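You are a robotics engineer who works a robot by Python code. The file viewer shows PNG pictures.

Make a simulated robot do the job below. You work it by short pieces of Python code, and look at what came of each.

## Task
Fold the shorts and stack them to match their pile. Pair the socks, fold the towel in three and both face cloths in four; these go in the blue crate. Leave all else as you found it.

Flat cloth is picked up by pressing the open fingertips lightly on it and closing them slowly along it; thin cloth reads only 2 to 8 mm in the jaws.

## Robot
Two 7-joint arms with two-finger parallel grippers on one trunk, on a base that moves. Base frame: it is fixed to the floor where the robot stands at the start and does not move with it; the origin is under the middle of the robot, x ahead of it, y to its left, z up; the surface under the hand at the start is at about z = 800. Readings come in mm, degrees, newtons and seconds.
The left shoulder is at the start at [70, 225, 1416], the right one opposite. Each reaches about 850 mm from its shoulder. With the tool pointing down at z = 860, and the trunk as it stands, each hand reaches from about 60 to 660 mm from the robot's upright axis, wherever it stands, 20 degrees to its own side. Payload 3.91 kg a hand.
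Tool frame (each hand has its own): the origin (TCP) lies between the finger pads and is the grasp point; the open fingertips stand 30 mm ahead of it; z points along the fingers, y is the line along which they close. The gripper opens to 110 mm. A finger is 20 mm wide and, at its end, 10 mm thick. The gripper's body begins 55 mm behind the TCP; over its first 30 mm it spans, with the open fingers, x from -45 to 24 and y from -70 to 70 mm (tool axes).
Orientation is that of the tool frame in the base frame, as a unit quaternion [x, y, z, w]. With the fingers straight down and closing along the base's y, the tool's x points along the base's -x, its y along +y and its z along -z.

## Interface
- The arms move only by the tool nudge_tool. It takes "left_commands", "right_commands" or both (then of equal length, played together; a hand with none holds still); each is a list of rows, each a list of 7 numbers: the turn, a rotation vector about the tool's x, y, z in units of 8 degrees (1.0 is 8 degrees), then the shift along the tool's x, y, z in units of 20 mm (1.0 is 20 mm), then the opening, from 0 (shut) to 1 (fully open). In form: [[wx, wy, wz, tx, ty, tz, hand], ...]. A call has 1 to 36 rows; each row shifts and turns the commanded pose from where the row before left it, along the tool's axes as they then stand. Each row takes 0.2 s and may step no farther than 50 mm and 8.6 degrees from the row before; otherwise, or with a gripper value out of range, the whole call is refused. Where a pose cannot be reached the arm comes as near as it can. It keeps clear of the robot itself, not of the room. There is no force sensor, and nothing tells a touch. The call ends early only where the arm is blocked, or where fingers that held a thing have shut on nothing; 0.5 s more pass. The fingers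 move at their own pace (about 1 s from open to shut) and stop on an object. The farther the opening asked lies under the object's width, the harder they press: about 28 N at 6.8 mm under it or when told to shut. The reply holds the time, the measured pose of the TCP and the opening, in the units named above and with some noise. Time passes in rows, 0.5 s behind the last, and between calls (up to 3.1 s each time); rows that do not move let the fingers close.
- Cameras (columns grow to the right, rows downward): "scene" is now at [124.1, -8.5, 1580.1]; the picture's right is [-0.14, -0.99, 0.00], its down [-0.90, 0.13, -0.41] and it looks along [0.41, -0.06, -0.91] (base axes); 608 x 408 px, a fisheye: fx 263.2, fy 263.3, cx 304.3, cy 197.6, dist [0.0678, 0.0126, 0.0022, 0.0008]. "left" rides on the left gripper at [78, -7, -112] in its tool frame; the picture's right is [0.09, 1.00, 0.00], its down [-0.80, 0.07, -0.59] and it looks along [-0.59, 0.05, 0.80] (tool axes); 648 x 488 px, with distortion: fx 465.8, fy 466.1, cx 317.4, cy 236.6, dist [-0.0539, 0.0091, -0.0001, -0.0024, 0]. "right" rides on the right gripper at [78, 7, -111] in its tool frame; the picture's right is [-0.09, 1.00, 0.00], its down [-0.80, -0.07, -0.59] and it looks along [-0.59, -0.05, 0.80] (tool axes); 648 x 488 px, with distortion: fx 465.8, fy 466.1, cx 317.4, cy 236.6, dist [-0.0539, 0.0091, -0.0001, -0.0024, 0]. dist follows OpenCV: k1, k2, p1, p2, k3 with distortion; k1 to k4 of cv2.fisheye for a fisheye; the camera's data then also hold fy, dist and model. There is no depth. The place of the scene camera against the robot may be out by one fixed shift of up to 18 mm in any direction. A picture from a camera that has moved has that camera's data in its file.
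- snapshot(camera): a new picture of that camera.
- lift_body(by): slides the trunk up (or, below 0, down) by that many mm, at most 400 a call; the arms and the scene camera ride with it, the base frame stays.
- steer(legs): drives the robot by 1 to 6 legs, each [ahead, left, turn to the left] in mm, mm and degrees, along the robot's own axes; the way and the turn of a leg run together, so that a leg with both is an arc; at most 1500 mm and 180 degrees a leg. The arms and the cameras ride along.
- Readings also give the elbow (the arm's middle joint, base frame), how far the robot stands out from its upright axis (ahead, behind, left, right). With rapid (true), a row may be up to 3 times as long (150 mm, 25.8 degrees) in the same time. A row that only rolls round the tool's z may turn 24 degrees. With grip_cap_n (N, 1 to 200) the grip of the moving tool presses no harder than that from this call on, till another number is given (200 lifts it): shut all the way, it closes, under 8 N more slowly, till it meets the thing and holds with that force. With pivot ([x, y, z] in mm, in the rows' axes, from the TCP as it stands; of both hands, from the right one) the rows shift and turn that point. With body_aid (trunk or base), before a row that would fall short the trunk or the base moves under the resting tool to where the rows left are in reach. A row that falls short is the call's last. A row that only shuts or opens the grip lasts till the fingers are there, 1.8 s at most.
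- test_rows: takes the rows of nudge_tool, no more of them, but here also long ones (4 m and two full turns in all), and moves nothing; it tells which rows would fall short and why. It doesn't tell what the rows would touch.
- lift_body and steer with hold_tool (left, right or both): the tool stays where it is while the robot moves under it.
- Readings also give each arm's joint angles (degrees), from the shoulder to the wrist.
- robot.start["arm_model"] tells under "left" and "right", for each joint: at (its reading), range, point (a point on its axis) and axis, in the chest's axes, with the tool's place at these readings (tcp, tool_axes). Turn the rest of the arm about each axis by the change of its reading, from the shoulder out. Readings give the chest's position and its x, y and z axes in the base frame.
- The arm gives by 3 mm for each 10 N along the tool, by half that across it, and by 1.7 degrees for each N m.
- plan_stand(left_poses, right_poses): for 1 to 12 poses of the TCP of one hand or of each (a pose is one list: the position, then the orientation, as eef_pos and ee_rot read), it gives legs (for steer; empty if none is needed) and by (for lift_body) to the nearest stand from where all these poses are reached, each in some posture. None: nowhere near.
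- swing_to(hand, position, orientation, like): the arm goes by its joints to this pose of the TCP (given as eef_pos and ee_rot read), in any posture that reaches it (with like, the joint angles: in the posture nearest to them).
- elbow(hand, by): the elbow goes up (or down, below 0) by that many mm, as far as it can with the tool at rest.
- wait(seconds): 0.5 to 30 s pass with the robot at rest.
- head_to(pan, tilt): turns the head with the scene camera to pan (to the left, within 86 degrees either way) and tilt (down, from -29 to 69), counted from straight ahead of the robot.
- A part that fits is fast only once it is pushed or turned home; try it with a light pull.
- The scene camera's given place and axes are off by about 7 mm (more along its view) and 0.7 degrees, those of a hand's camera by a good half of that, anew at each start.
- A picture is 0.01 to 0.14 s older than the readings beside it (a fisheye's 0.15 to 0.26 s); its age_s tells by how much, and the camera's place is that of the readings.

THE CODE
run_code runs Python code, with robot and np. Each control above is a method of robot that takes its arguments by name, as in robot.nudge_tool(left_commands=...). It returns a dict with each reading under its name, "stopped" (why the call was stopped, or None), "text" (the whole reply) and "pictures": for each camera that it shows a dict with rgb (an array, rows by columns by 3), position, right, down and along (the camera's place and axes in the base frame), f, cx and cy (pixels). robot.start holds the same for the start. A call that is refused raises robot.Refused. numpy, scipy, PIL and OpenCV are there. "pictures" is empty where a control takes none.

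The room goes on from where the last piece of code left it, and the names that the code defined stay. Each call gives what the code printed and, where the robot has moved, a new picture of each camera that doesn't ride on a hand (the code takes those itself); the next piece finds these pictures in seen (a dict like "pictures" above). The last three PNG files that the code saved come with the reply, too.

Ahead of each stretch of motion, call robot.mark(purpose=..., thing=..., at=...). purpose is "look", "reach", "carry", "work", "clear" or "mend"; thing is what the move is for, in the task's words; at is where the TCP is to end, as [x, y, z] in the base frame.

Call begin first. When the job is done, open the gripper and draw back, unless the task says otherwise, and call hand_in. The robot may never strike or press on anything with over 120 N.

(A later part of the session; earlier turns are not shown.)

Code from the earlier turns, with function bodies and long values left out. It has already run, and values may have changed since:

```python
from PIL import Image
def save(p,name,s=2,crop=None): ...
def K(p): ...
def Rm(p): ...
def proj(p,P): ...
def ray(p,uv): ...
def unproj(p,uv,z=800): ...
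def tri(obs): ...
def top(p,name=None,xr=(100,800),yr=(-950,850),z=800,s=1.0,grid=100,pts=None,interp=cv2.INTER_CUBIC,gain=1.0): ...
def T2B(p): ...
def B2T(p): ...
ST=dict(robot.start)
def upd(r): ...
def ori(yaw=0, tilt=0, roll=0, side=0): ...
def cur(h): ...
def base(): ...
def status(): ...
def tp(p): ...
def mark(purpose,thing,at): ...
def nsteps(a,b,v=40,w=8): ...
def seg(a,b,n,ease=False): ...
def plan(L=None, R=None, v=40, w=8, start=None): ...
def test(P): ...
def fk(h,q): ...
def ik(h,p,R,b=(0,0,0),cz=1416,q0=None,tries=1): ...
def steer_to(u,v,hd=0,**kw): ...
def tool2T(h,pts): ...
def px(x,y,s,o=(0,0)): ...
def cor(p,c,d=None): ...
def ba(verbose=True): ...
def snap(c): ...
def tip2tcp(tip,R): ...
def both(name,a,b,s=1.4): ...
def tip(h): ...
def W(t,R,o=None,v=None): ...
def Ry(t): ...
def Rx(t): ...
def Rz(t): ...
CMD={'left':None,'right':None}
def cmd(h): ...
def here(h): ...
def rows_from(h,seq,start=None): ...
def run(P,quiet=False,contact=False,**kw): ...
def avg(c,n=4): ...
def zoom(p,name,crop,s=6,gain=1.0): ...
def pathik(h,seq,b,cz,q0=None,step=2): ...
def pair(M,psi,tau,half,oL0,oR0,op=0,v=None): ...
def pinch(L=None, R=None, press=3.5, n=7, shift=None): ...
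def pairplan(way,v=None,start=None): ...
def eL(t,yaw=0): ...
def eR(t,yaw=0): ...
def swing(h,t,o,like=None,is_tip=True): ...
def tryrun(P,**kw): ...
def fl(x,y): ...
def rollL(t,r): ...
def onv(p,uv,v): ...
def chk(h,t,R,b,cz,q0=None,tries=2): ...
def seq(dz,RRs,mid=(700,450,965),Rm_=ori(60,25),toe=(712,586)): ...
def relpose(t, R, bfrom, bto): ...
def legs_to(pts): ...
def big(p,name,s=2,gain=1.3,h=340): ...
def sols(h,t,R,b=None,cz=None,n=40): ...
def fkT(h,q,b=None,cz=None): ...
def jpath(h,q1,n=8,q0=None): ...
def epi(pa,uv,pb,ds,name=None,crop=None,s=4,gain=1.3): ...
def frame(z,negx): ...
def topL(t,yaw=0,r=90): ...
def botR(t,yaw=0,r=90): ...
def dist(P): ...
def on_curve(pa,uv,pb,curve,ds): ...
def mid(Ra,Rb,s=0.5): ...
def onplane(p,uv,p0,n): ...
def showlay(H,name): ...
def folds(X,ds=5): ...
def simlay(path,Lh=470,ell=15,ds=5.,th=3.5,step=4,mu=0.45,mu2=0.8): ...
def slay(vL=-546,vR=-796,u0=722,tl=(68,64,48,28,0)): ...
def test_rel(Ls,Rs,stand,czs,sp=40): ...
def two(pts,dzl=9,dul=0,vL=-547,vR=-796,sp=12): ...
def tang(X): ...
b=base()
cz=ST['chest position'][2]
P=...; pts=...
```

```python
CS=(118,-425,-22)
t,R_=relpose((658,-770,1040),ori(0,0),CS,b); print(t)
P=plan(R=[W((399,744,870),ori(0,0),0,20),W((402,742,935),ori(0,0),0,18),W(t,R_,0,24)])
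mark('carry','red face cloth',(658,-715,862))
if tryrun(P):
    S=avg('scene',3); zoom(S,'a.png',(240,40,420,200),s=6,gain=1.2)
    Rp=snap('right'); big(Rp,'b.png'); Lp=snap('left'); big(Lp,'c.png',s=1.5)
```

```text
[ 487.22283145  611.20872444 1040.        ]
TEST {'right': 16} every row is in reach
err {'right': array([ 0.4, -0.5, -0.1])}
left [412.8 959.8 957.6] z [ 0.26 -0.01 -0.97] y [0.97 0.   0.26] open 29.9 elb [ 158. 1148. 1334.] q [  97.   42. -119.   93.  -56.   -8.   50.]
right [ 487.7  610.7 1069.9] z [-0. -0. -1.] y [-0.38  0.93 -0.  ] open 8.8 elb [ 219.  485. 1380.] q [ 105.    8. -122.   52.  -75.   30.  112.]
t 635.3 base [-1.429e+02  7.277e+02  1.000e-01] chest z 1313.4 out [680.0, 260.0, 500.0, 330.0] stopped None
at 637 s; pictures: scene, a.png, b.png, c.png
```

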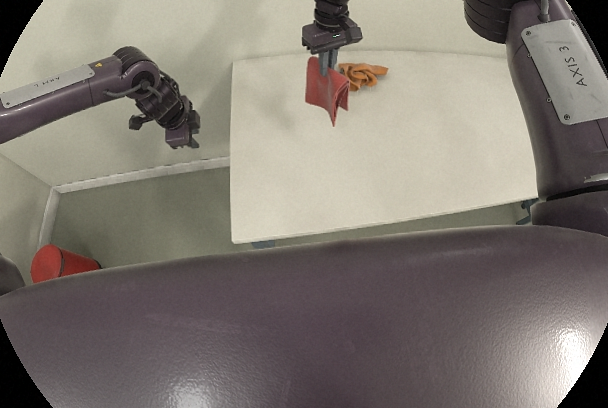

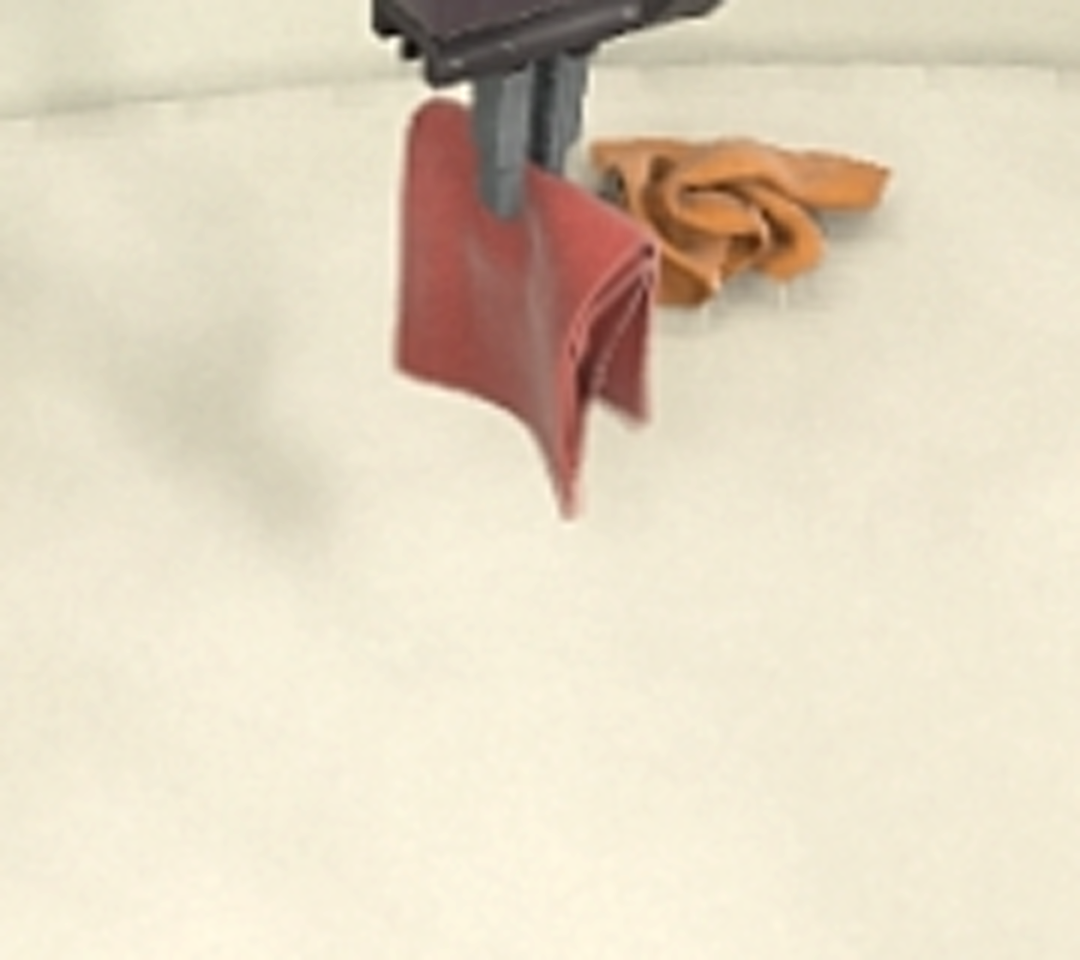

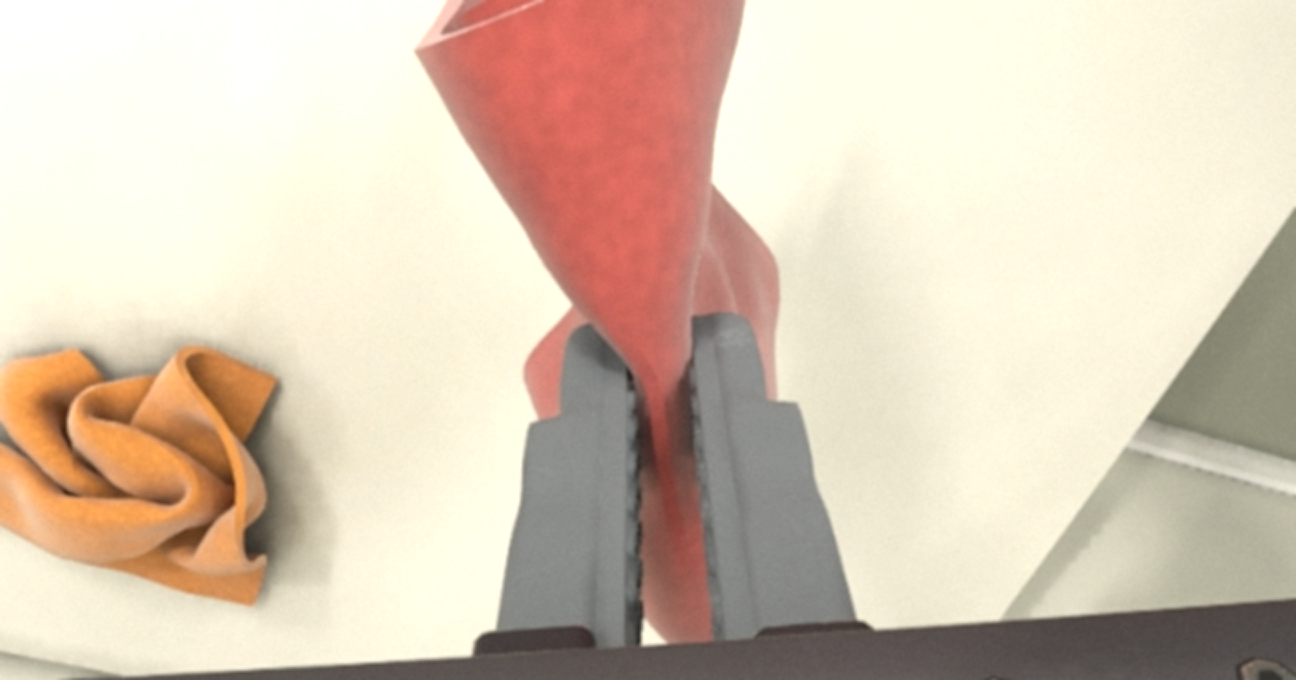

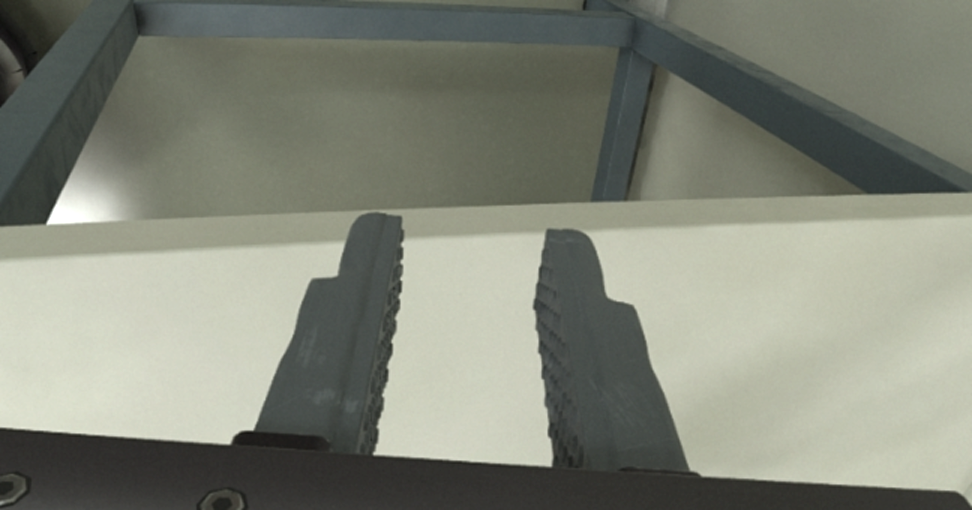

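```python
OR0=Rp
lg=legs_to([(-140,330,0),CS]); print(np.round(lg,1))
upd(robot.steer(legs=lg)); CMD['left']=None;CMD['right']=None; upd(robot.wait(seconds=0.5)); status(); print(tip('left'),tip('right'))
S=avg('scene',4); zoom(S,'a.png',(170,20,390,220),s=5,gain=1.3)
top(S,'b.png',xr=(500,900),yr=(-880,-460),z=818,s=2.4,grid=50,gain=1.3)
Rp=snap('right'); big(Rp,'c.png',s=1.5,gain=1.0)
```

```text
[[ 2.600e+00 -3.977e+02 -1.000e-01]
 [ 3.998e+02 -6.962e+02 -2.200e+01]]
left [ 725.5 -423.2  957.6] z [ 0.24 -0.1  -0.97] y [ 0.9  -0.36  0.26] open 29.9 elb [ 558. -153. 1334.] q [  97.   42. -119.   93.  -56.   -8.   50.]
right [ 666.1 -774.6 1069.6] z [-0. -0. -1.] y [-0.  1. -0.] open 8.8 elb [ 370. -792. 1380.] q [ 105.    8. -122.   51.  -75.   30.  112.]
t 644.6 base [ 123.1 -427.1  -21.9] chest z 1313.4 out [680.0, 260.0, 500.0, 330.0] stopped None
[ 732.65075977 -426.25918197  928.61656584] [ 666.01296043 -774.66658663 1039.60030023]
at 645 s; pictures: scene, a.png, b.png, c.png
```

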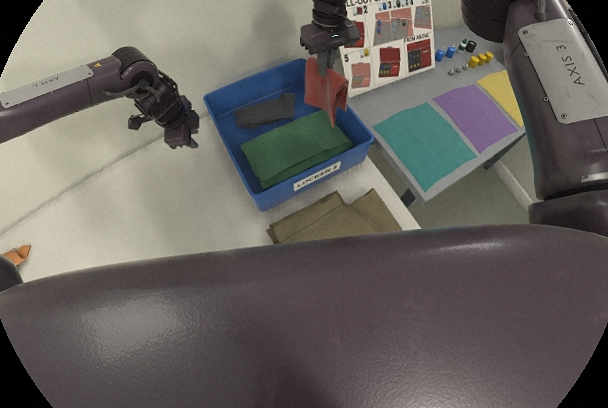

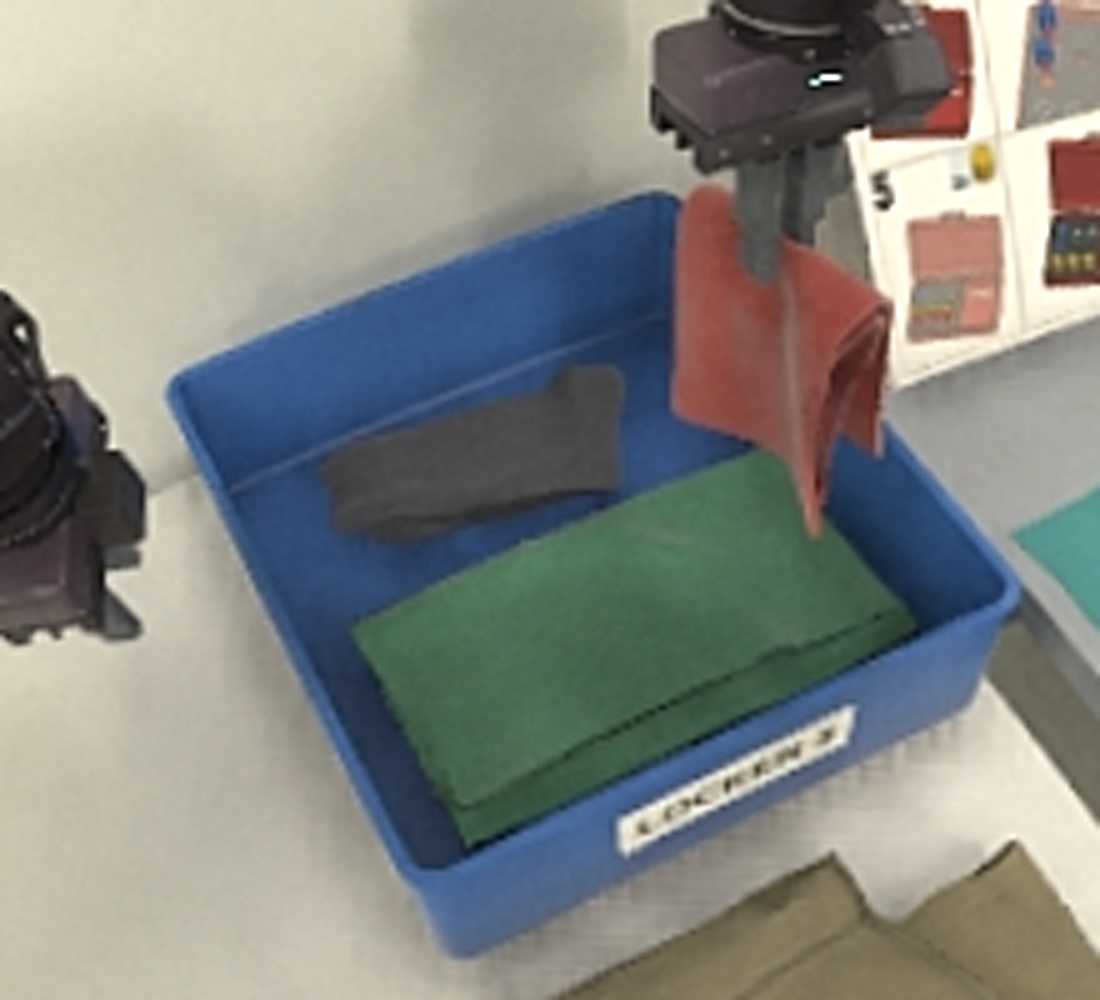

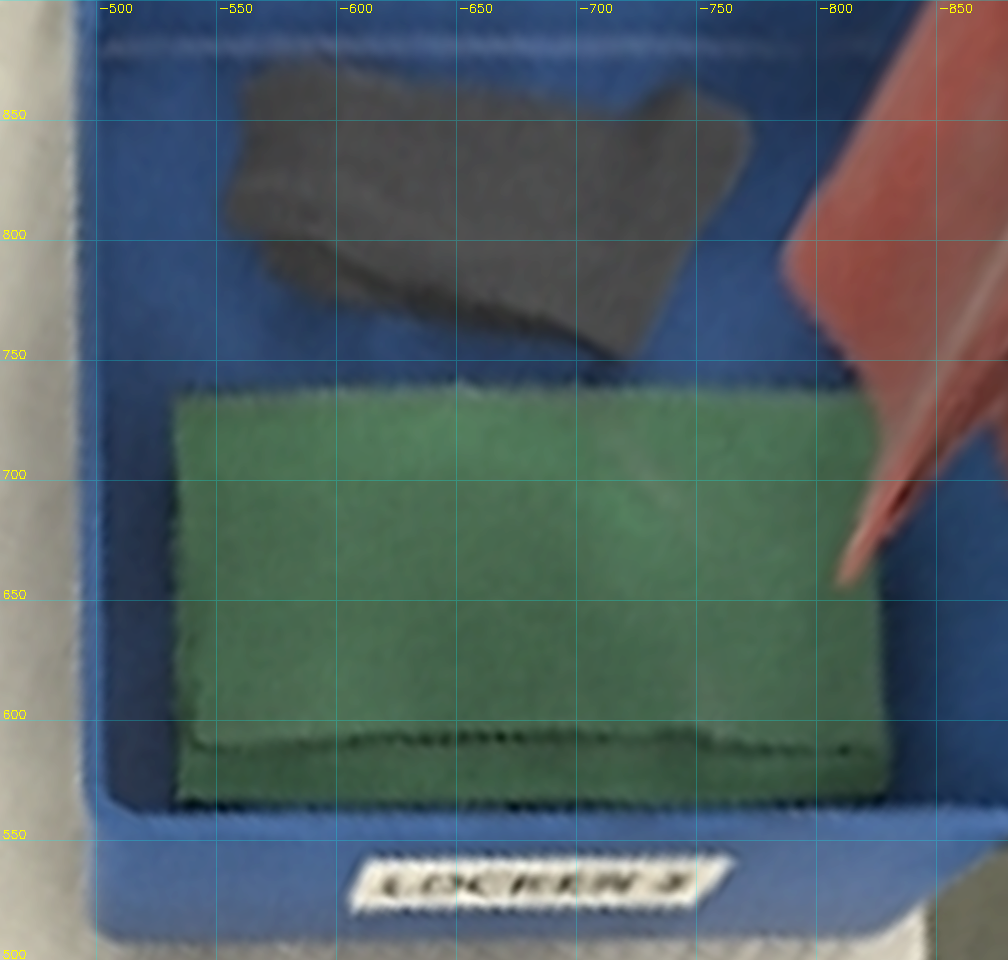

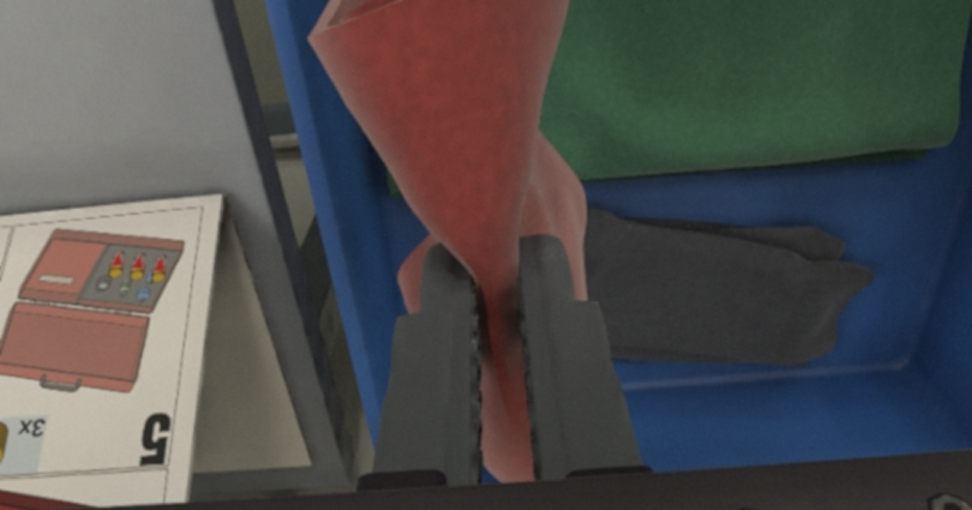

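```python
S=avg('scene',6); Rp=avg('right',3); Lp=avg('left',3); big(Lp,'a.png',s=2,gain=1.2)
zoom(S,'b.png',(295,45,360,135),s=11,gain=1.3)
print(tri([(S,px(674,412,5,(170,20))),(Rp,px(585,200,1.5))]))
for nm,q in (('near lead',(815,536)),('near trail',(878,455)),('far lead',(674,412))):
    for u in ((595,605,615) if 'near' in nm else (715,725,735)):
        print(nm,onplane(S,px(*q,5,(170,20)),np.array([u,0,0.]),np.array([1.,0,0])).round())
```

```text
(array([ 702.55072697, -737.53861042,  920.50551361]), [array([0.3, 0.2]), array([1. , 1.5])])
near lead [ 595. -762.  915.]
near lead [ 605. -770.  899.]
near lead [ 615. -778.  883.]
near trail [ 595. -794.  961.]
near trail [ 605. -803.  947.]
near trail [ 615. -812.  933.]
far lead [ 715. -743.  907.]
far lead [ 725. -749.  896.]
far lead [ 735. -755.  884.]
at 645 s; pictures: a.png, b.png
```

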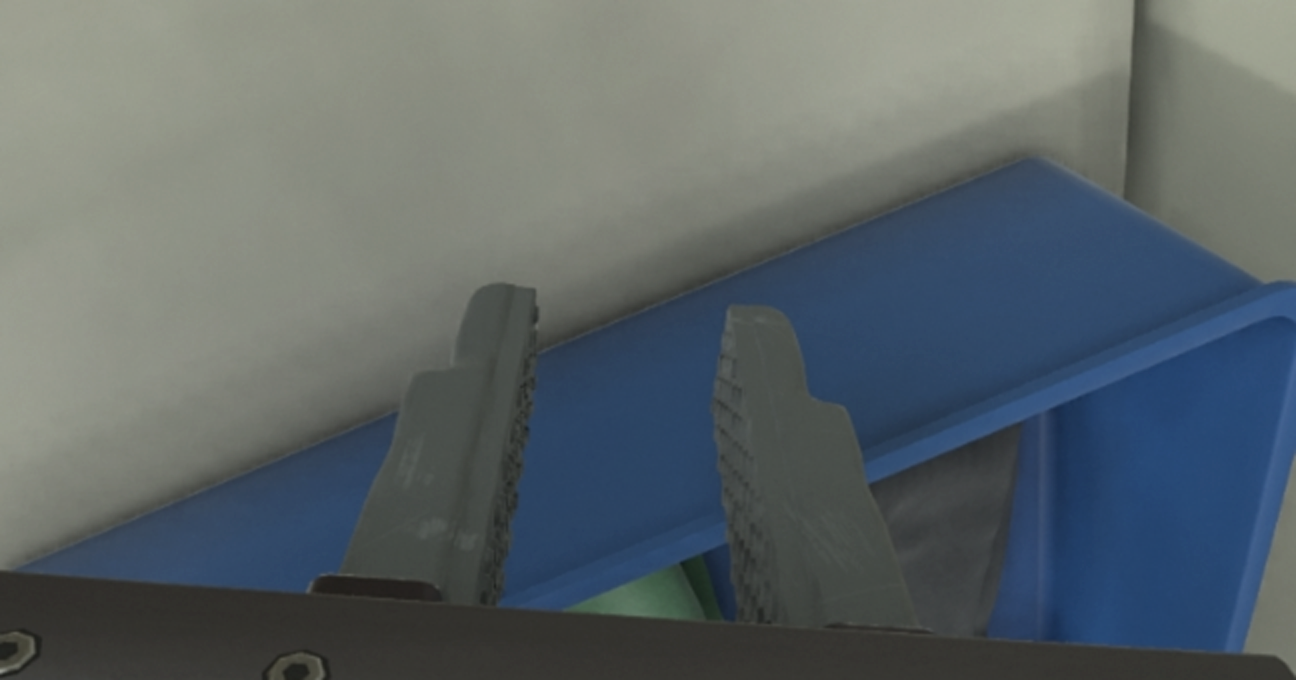

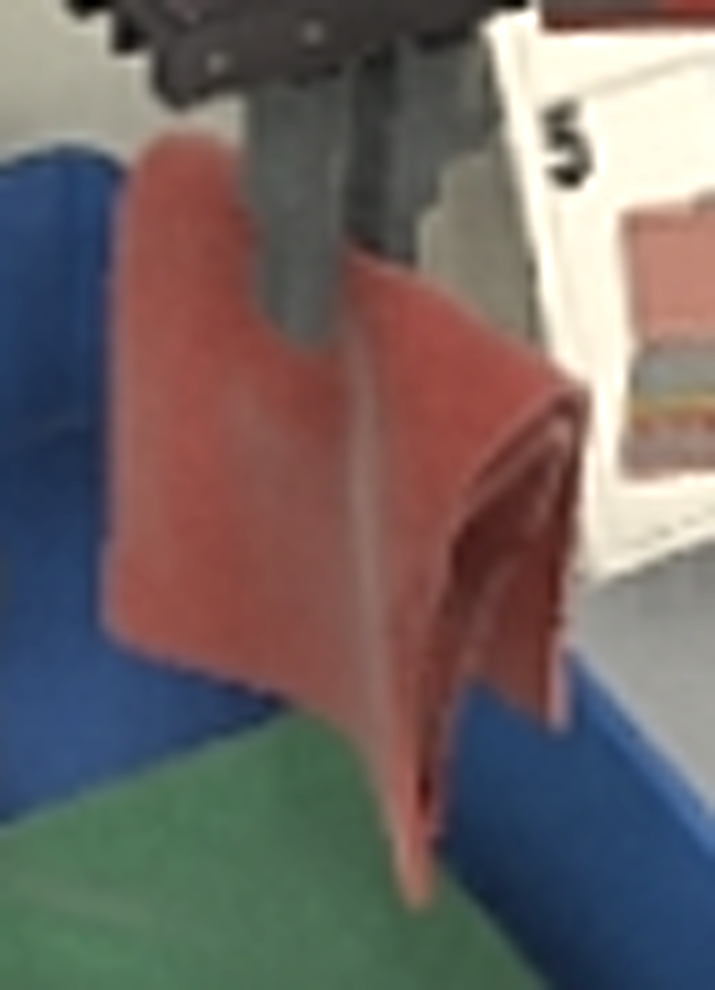

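```python
O=ori(0,0)
P=plan(R=[W((664,-790,995),O,0,20),W((664,-820,946),O,0,14),W((664,-814,934),O,0,8),W((664,-762,920),O,0,11),W((664,-688,832),O,0,13)])
mark('carry','red face cloth',(664,-688,862))
if tryrun(P,contact=True):
    S=avg('scene',4); zoom(S,'a.png',(220,70,380,200),s=7,gain=1.3)
    Rp=avg('right',2); big(Rp,'c.png',s=2,gain=1.3)
```

```text
TEST {'right': 24} every row is in reach
err {'right': array([1.2, 0.3, 0.4])}
left [ 725.4 -423.1  957.8] z [ 0.24 -0.1  -0.97] y [ 0.9  -0.36  0.26] open 29.9 elb [ 558. -154. 1334.] q [  97.   42. -119.   93.  -56.   -8.   50.]
right [ 665.2 -687.7  862.4] z [ 0.01 -0.   -1.  ] y [-0.  1. -0.] open 8.8 elb [ 395. -721. 1249.] q [  80.   -7. -125.   34.  -60.   20.  118.]
t 650.1 base [ 123.2 -427.2  -21.9] chest z 1313.3 out [650.0, 260.0, 500.0, 280.0] stopped None
at 650 s; pictures: scene, a.png, c.png
```

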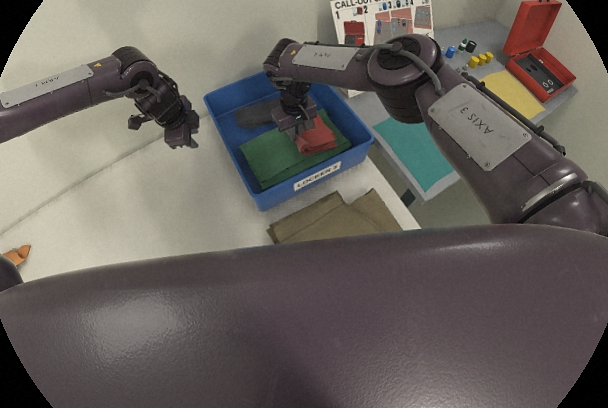

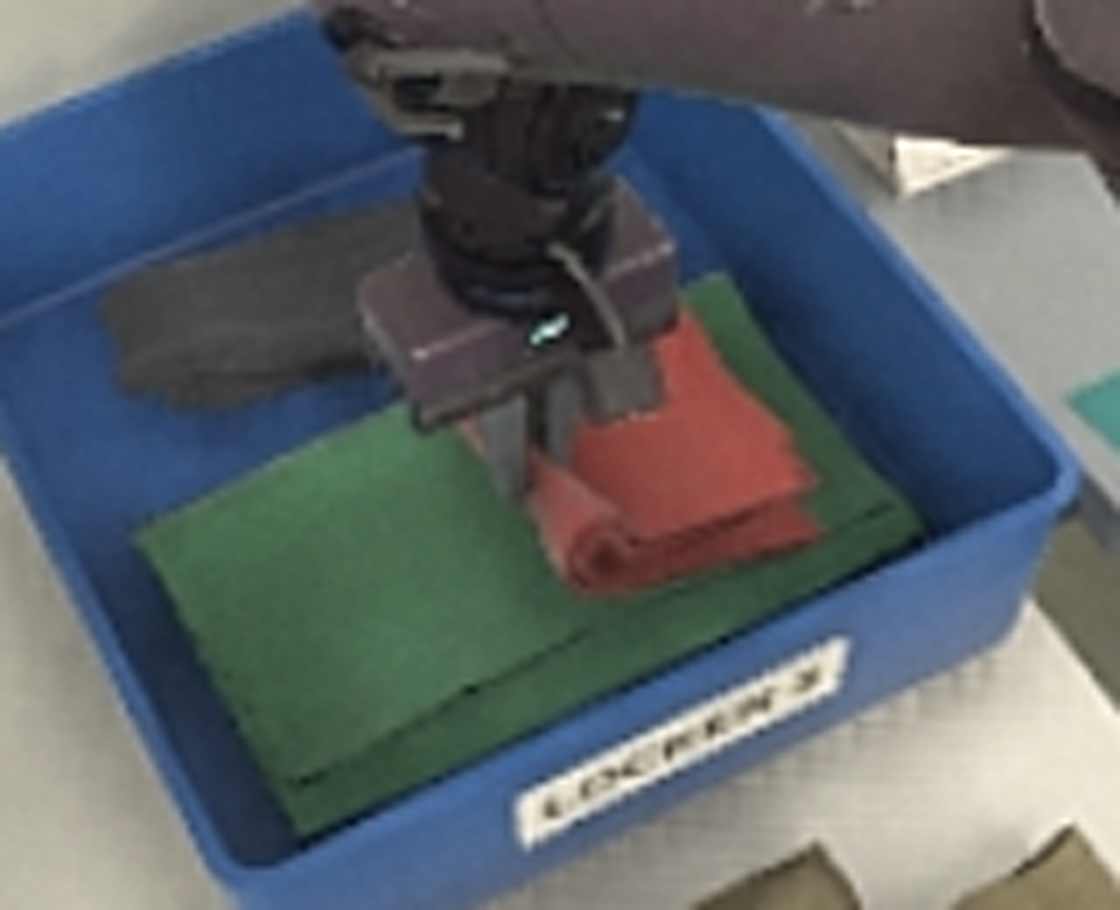

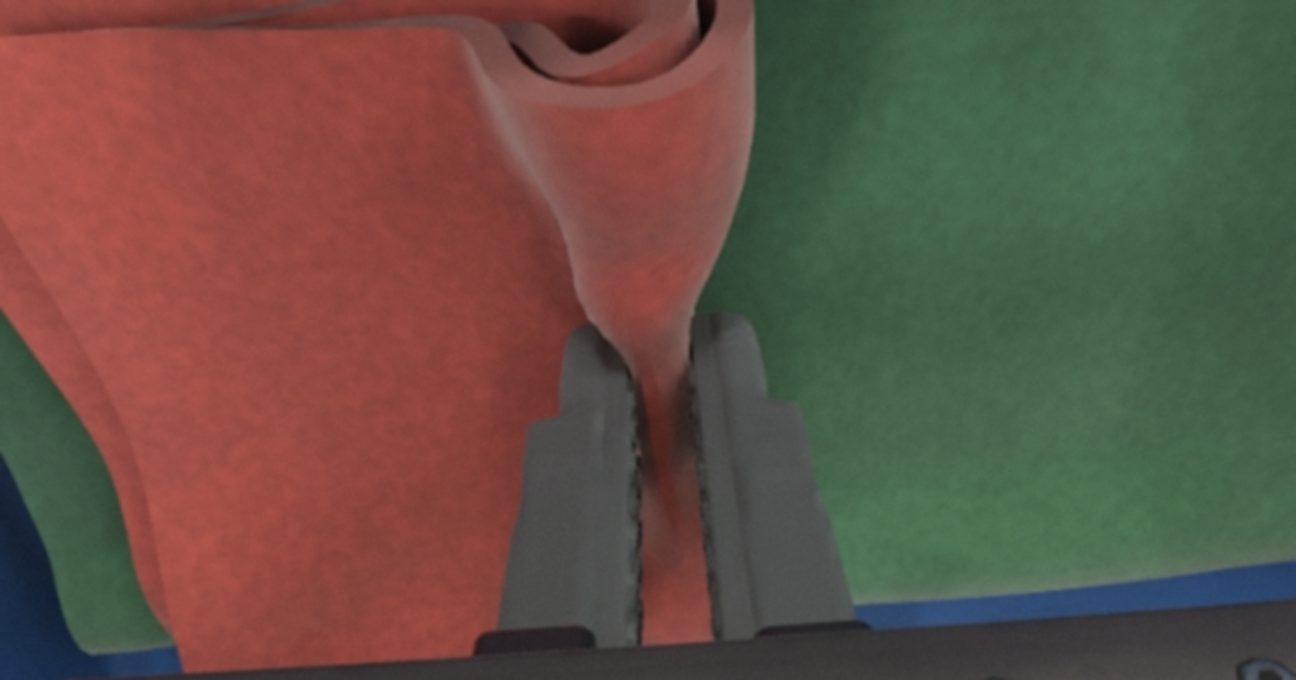

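```python
P=plan(R=[W((664,-685,834),O,20,-2),W((664,-678,836),O,38,-2),W((664,-638,839),O,38,10),W((660,-638,880),O,38,22),W((600,-690,960),O,38,30)])
mark('clear','red face cloth',(600,-690,990))
if tryrun(P):
    S=avg('scene',4); zoom(S,'a.png',(220,70,380,200),s=7,gain=1.3)
    Rp=avg('right',2); big(Rp,'c.png',s=2,gain=1.3)
    top(Rp,'b.png',xr=(540,780),yr=(-860,-560),z=826,s=3,grid=50,gain=1.4)
```

```text
TEST {'right': 15} every row is in reach
err {'right': array([-1.3, -0.8, -0.1])}
left [ 725.5 -423.2  957.7] z [ 0.24 -0.1  -0.97] y [ 0.9  -0.36  0.26] open 29.9 elb [ 558. -154. 1335.] q [  97.   42. -119.   93.  -55.   -8.   50.]
right [ 598.7 -690.8  989.9] z [-0.  0. -1.] y [-0.  1.  0.] open 38.3 elb [ 356. -829. 1344.] q [  97.   16. -113.   78.  -71.   11.  131.]
t 654.2 base [ 123.2 -427.2  -21.9] chest z 1315.5 out [600.0, 260.0, 490.0, 360.0] stopped None
at 654 s; pictures: scene, a.png, c.png, b.png
```

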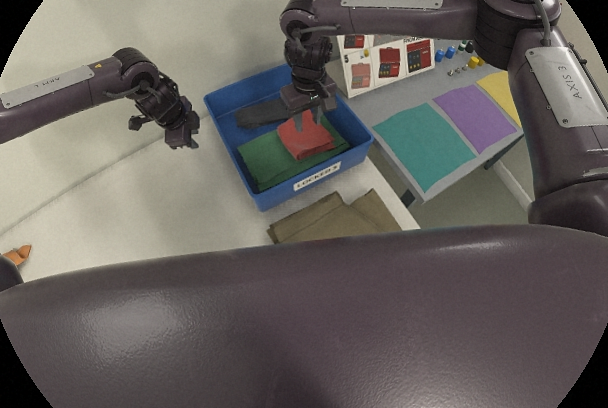

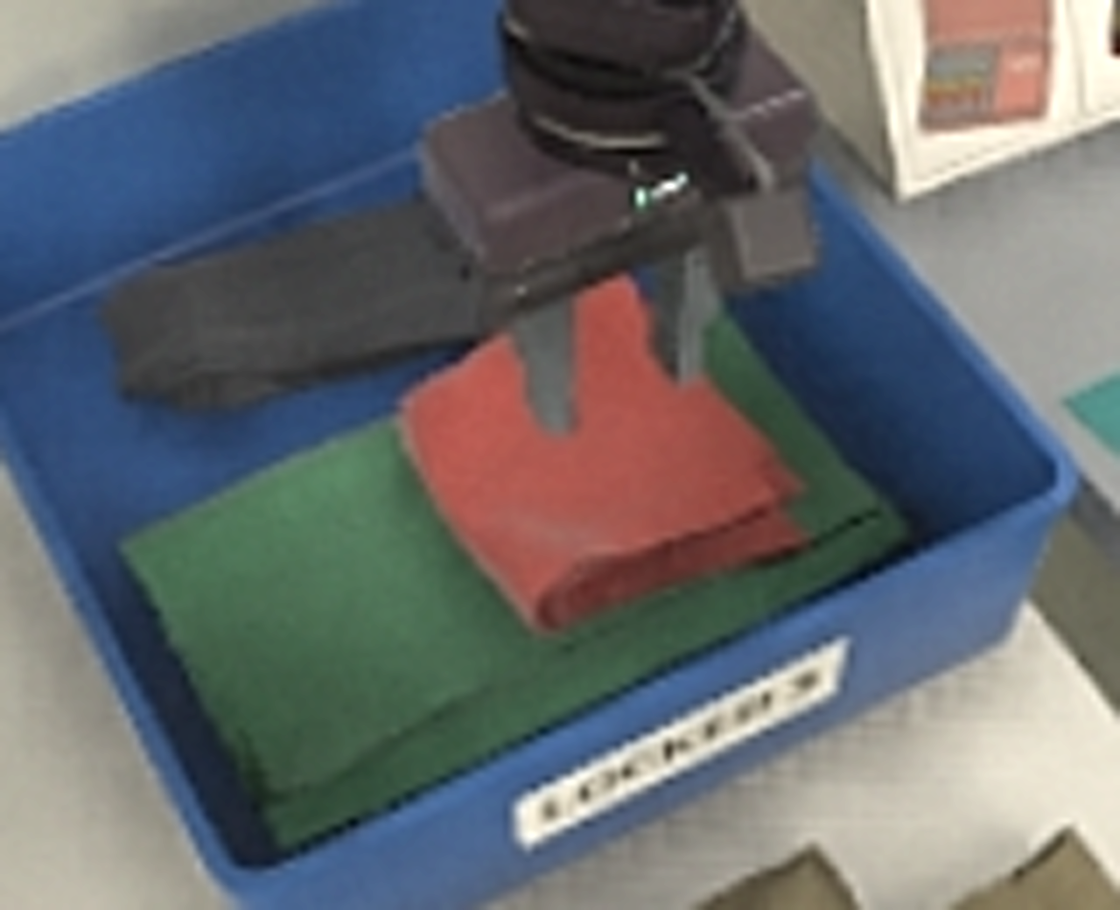

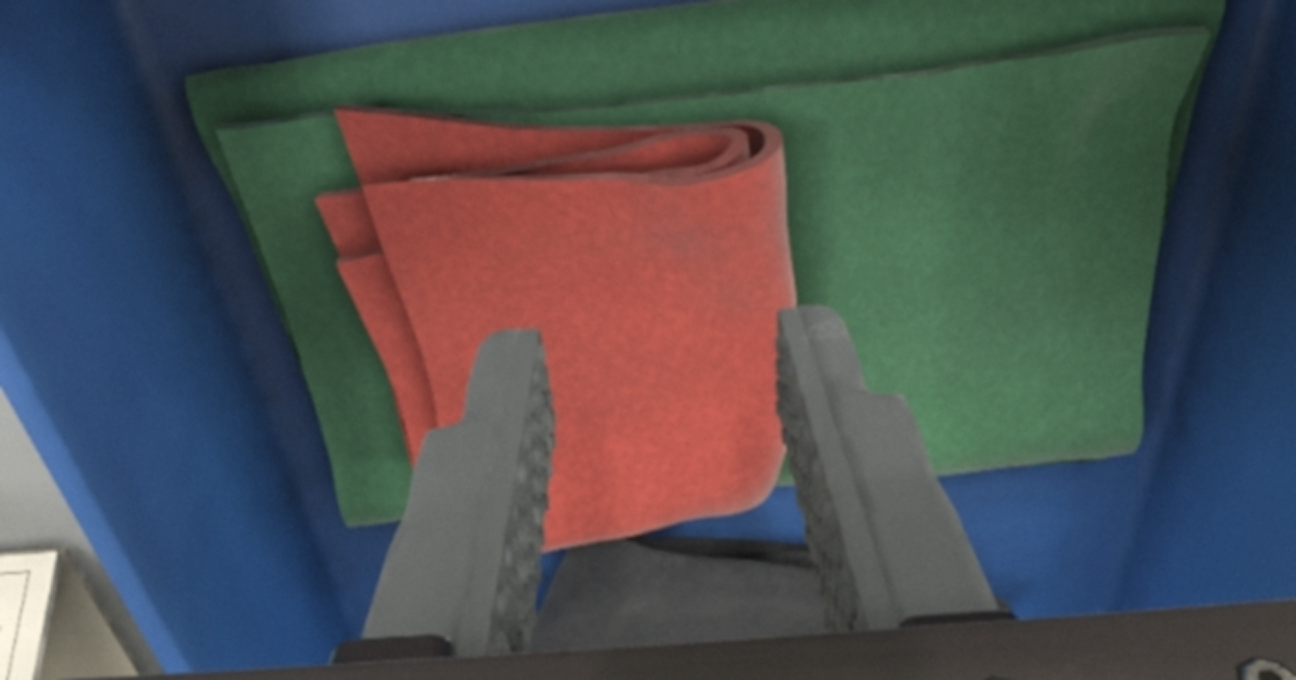

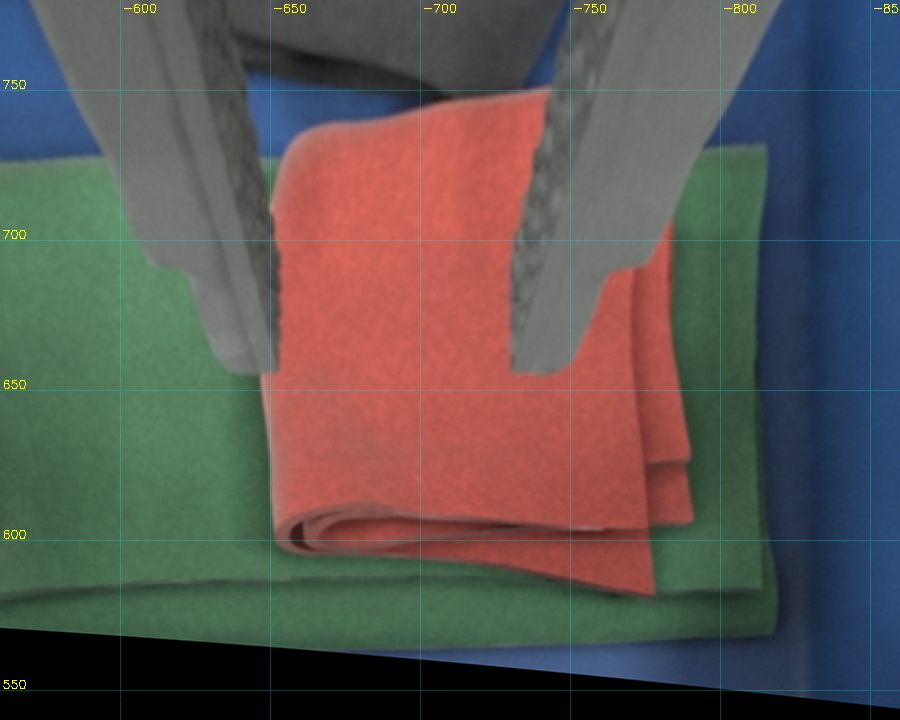

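```python
S=avg('scene',8); Rp=avg('right',4); RED1=(S,Rp)
pairs={'top':((775,500),(362,186)),'2nd':((790,470),(337,260)),'3rd':((803,488),(316,199)),'bot':((810,541),(335,109))}
for k,(a_,b_) in pairs.items(): print(k,tri([(S,px(*a_,7,(220,70))),(Rp,px(*b_,2))]))
zoom(S,'a.png',(268,100,345,168),s=14,gain=1.3)
for z in (825,835,845): print(z,unproj(S,px(628,275,7,(220,70)),z).round(),unproj(Rp,px(548,552,2),z).round(),unproj(S,px(402,408,7,(220,70)),z).round(),unproj(Rp,px(760,505,2),z).round())
```

```text
top (array([ 600.17904181, -768.11204905,  842.58917456]), [array([ 0.9, -0.1]), array([4.5, 1.4])])
2nd (array([ 636.49373011, -799.34168473,  800.52273135]), [array([-0.1,  0. ]), array([-0.6, -0.2])])
3rd (array([ 604.50842781, -784.90636452,  835.38603036]), [array([ 0.7, -0.1]), array([3.8, 0.7])])
bot (array([ 580.17242878, -772.77609779,  835.49744014]), [array([ 0.7, -0.1]), array([3.6, 0.9])])
825 [[ 753. -782.  825.]] [[ 752. -741.  825.]] [[ 732. -658.  825.]] [[ 737. -659.  825.]]
835 [[ 745. -778.  835.]] [[ 744. -739.  835.]] [[ 725. -655.  835.]] [[ 729. -660.  835.]]
845 [[ 737. -773.  845.]] [[ 735. -737.  845.]] [[ 717. -652.  845.]] [[ 721. -661.  845.]]
at 654 s; pictures: a.png
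```

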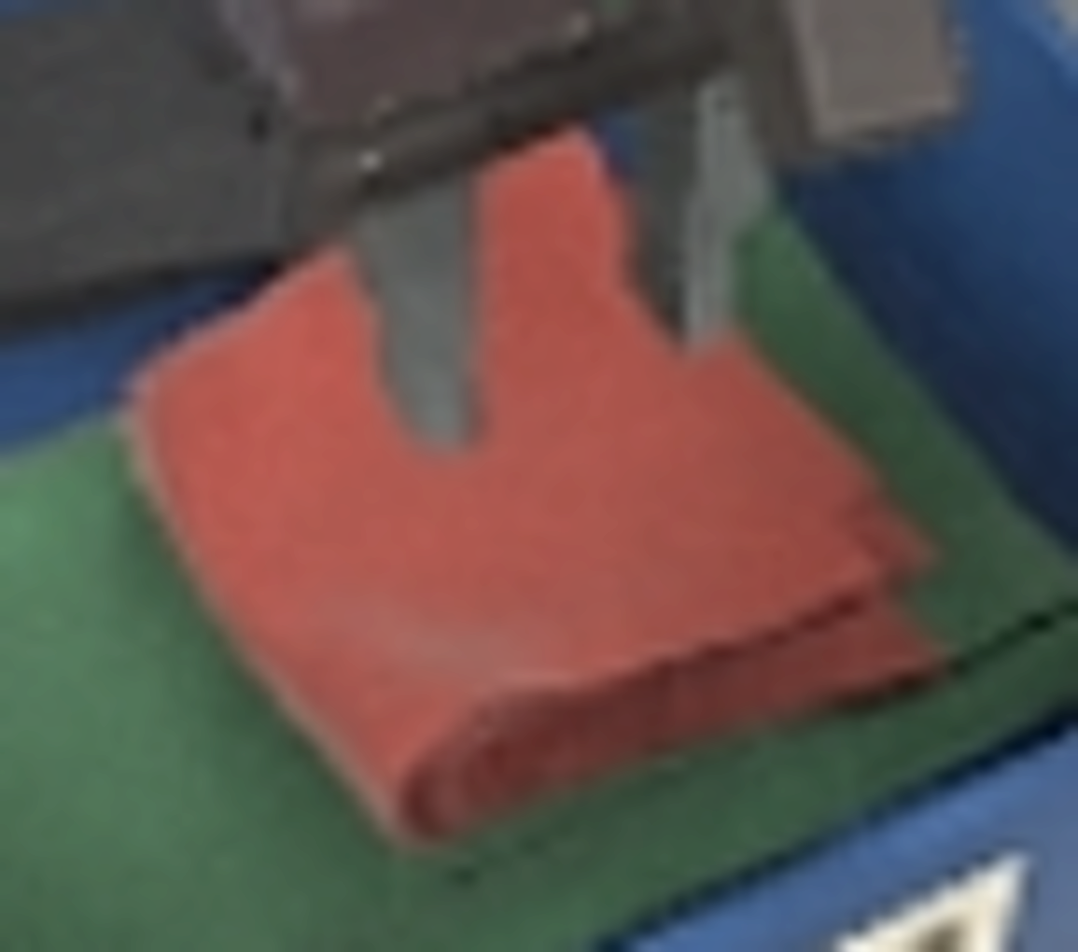

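```python
O=ori(0,28)
P=plan(R=[W((740,-750,900),O,14,32),W((772,-757,858),O,14,22),W((772,-757,832),O,14,12),W((735,-757,832),O,14,6),W((748,-757,836),O,14,10),W((745,-757,875),O,14,20),W((640,-720,945),ori(0,10),38,30)])
mark('mend','red face cloth',(721,-757,858))
if tryrun(P):
    S=avg('scene',4); zoom(S,'a.png',(220,70,380,200),s=7,gain=1.3)
    Rp=avg('right',2); big(Rp,'c.png',s=2,gain=1.3)
    top(Rp,'b.png',xr=(540,780),yr=(-860,-560),z=826,s=3,grid=50,gain=1.4)
```

```text
TEST {'right': 27} every row is in reach
err {'right': array([ 0.4, -1.1, -0.5])}
left [ 725.7 -423.5  957.4] z [ 0.24 -0.1  -0.97] y [ 0.9  -0.36  0.26] open 29.9 elb [ 558. -154. 1334.] q [  97.   42. -119.   93.  -56.   -8.   50.]
right [ 635.2 -721.1  974. ] z [ 0.18 -0.   -0.98] y [ 0.  1. -0.] open 38.2 elb [ 344. -847. 1333.] q [  95.   20. -114.   78.  -61.    3.  128.]
t 660.2 base [ 123.2 -427.2  -21.9] chest z 1314.5 out [620.0, 260.0, 490.0, 390.0] stopped None
at 660 s; pictures: scene, a.png, c.png, b.png
```

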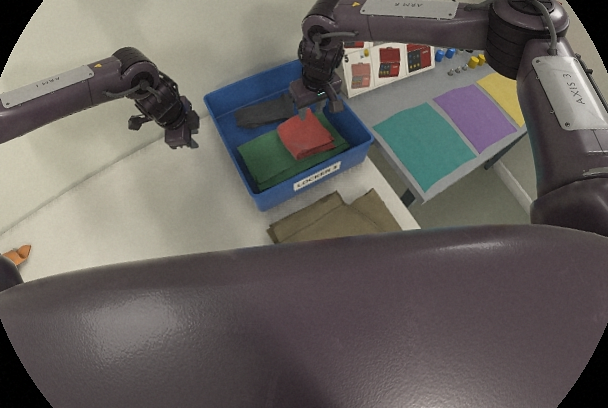

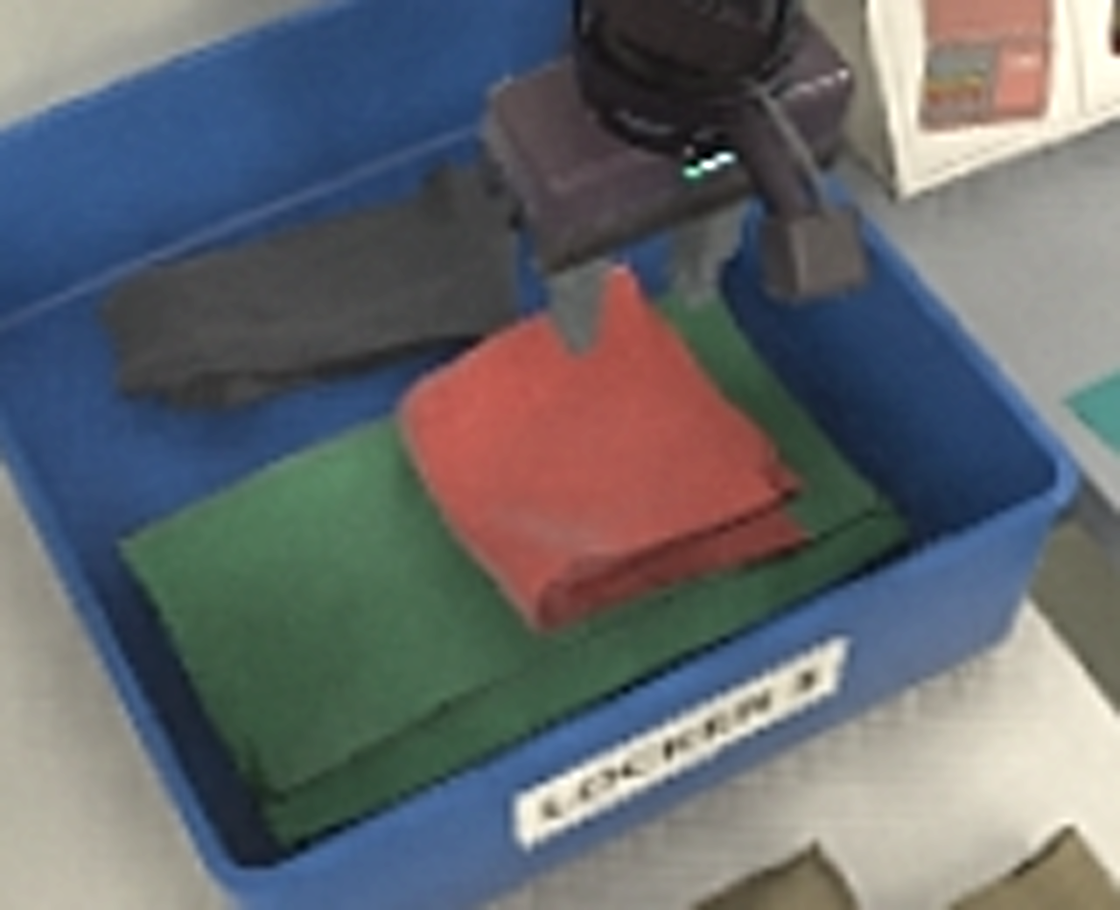

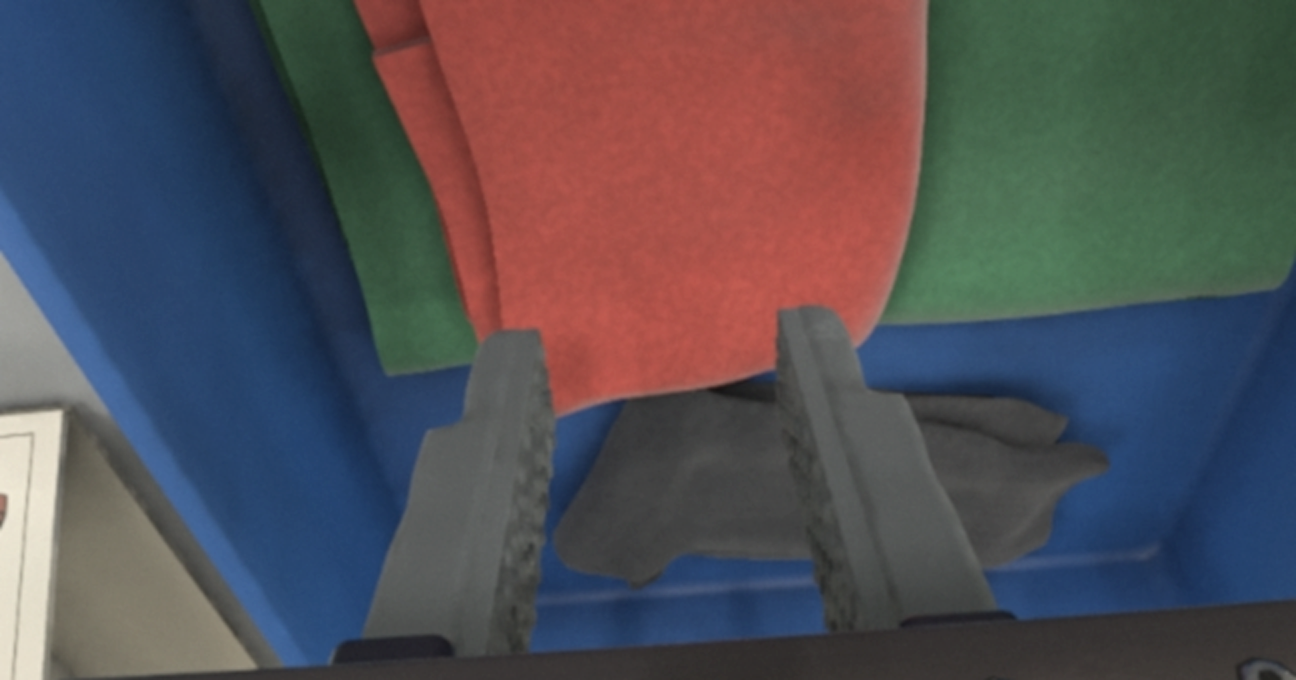

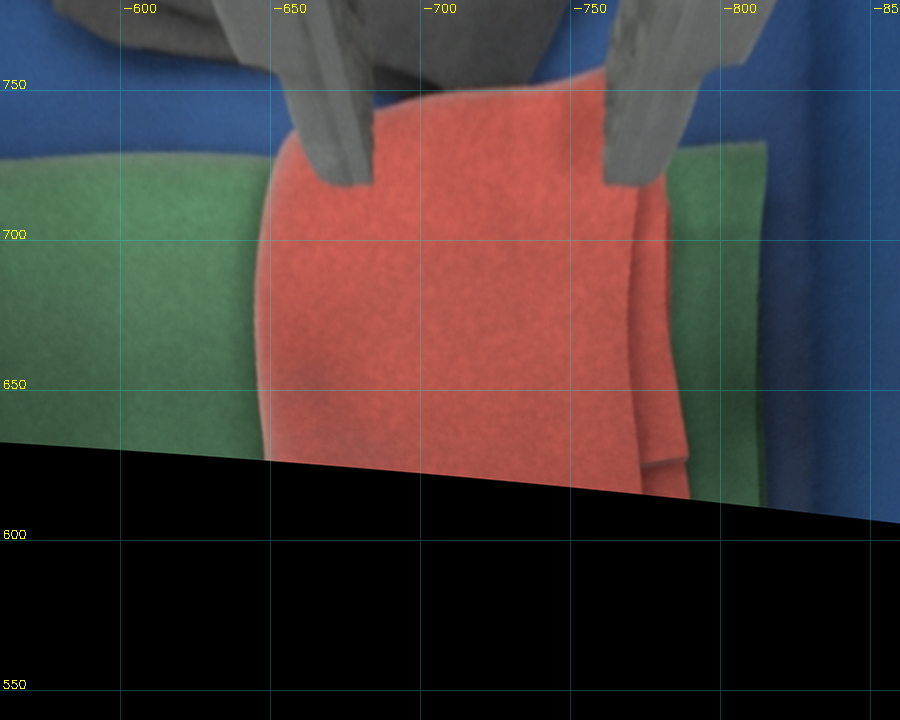

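```python
mark('reach','orange face cloth',(780,330,900))
lg=legs_to([(90,-200,0),(115,390,0)]); print(np.round(lg,1))
upd(robot.steer(legs=lg)); CMD['left']=None;CMD['right']=None; upd(robot.wait(seconds=0.5)); status(); print(tip('left'),tip('right'))
S=avg('scene',6); Lp=avg('left',3);Rp=avg('right',3); OR1=(S,Lp,Rp)
big(Rp,'a.png',gain=1.1);big(Lp,'b.png',gain=1.1)
Image.fromarray(np.hstack([top(x,None,xr=(630,870),yr=(260,530),z=808,s=2.2,grid=50,gain=1.1) for x in (S,Lp,Rp)])).save('c.png')
```

```text
[[-76.2 218.1  21.9]
 [ 25.  590.    0. ]]
left [674.  610.1 958.2] z [ 0.26 -0.01 -0.97] y [ 0.97 -0.01  0.26] open 29.9 elb [ 421.  801. 1334.] q [  97.   42. -119.   93.  -56.   -8.   50.]
right [697.2 301.2 974.1] z [ 0.17  0.06 -0.98] y [-0.36  0.93 -0.  ] open 38.2 elb [ 472.   79. 1333.] q [  95.   19. -114.   77.  -61.    3.  128.]
t 666.0 base [ 1.131e+02  3.889e+02 -3.000e-01] chest z 1314.6 out [620.0, 260.0, 490.0, 380.0] stopped None
[681.74184604 609.865569   929.21834298] [702.13473795 303.0627698  944.5678242 ]
at 666 s; pictures: scene, a.png, b.png, c.png
```

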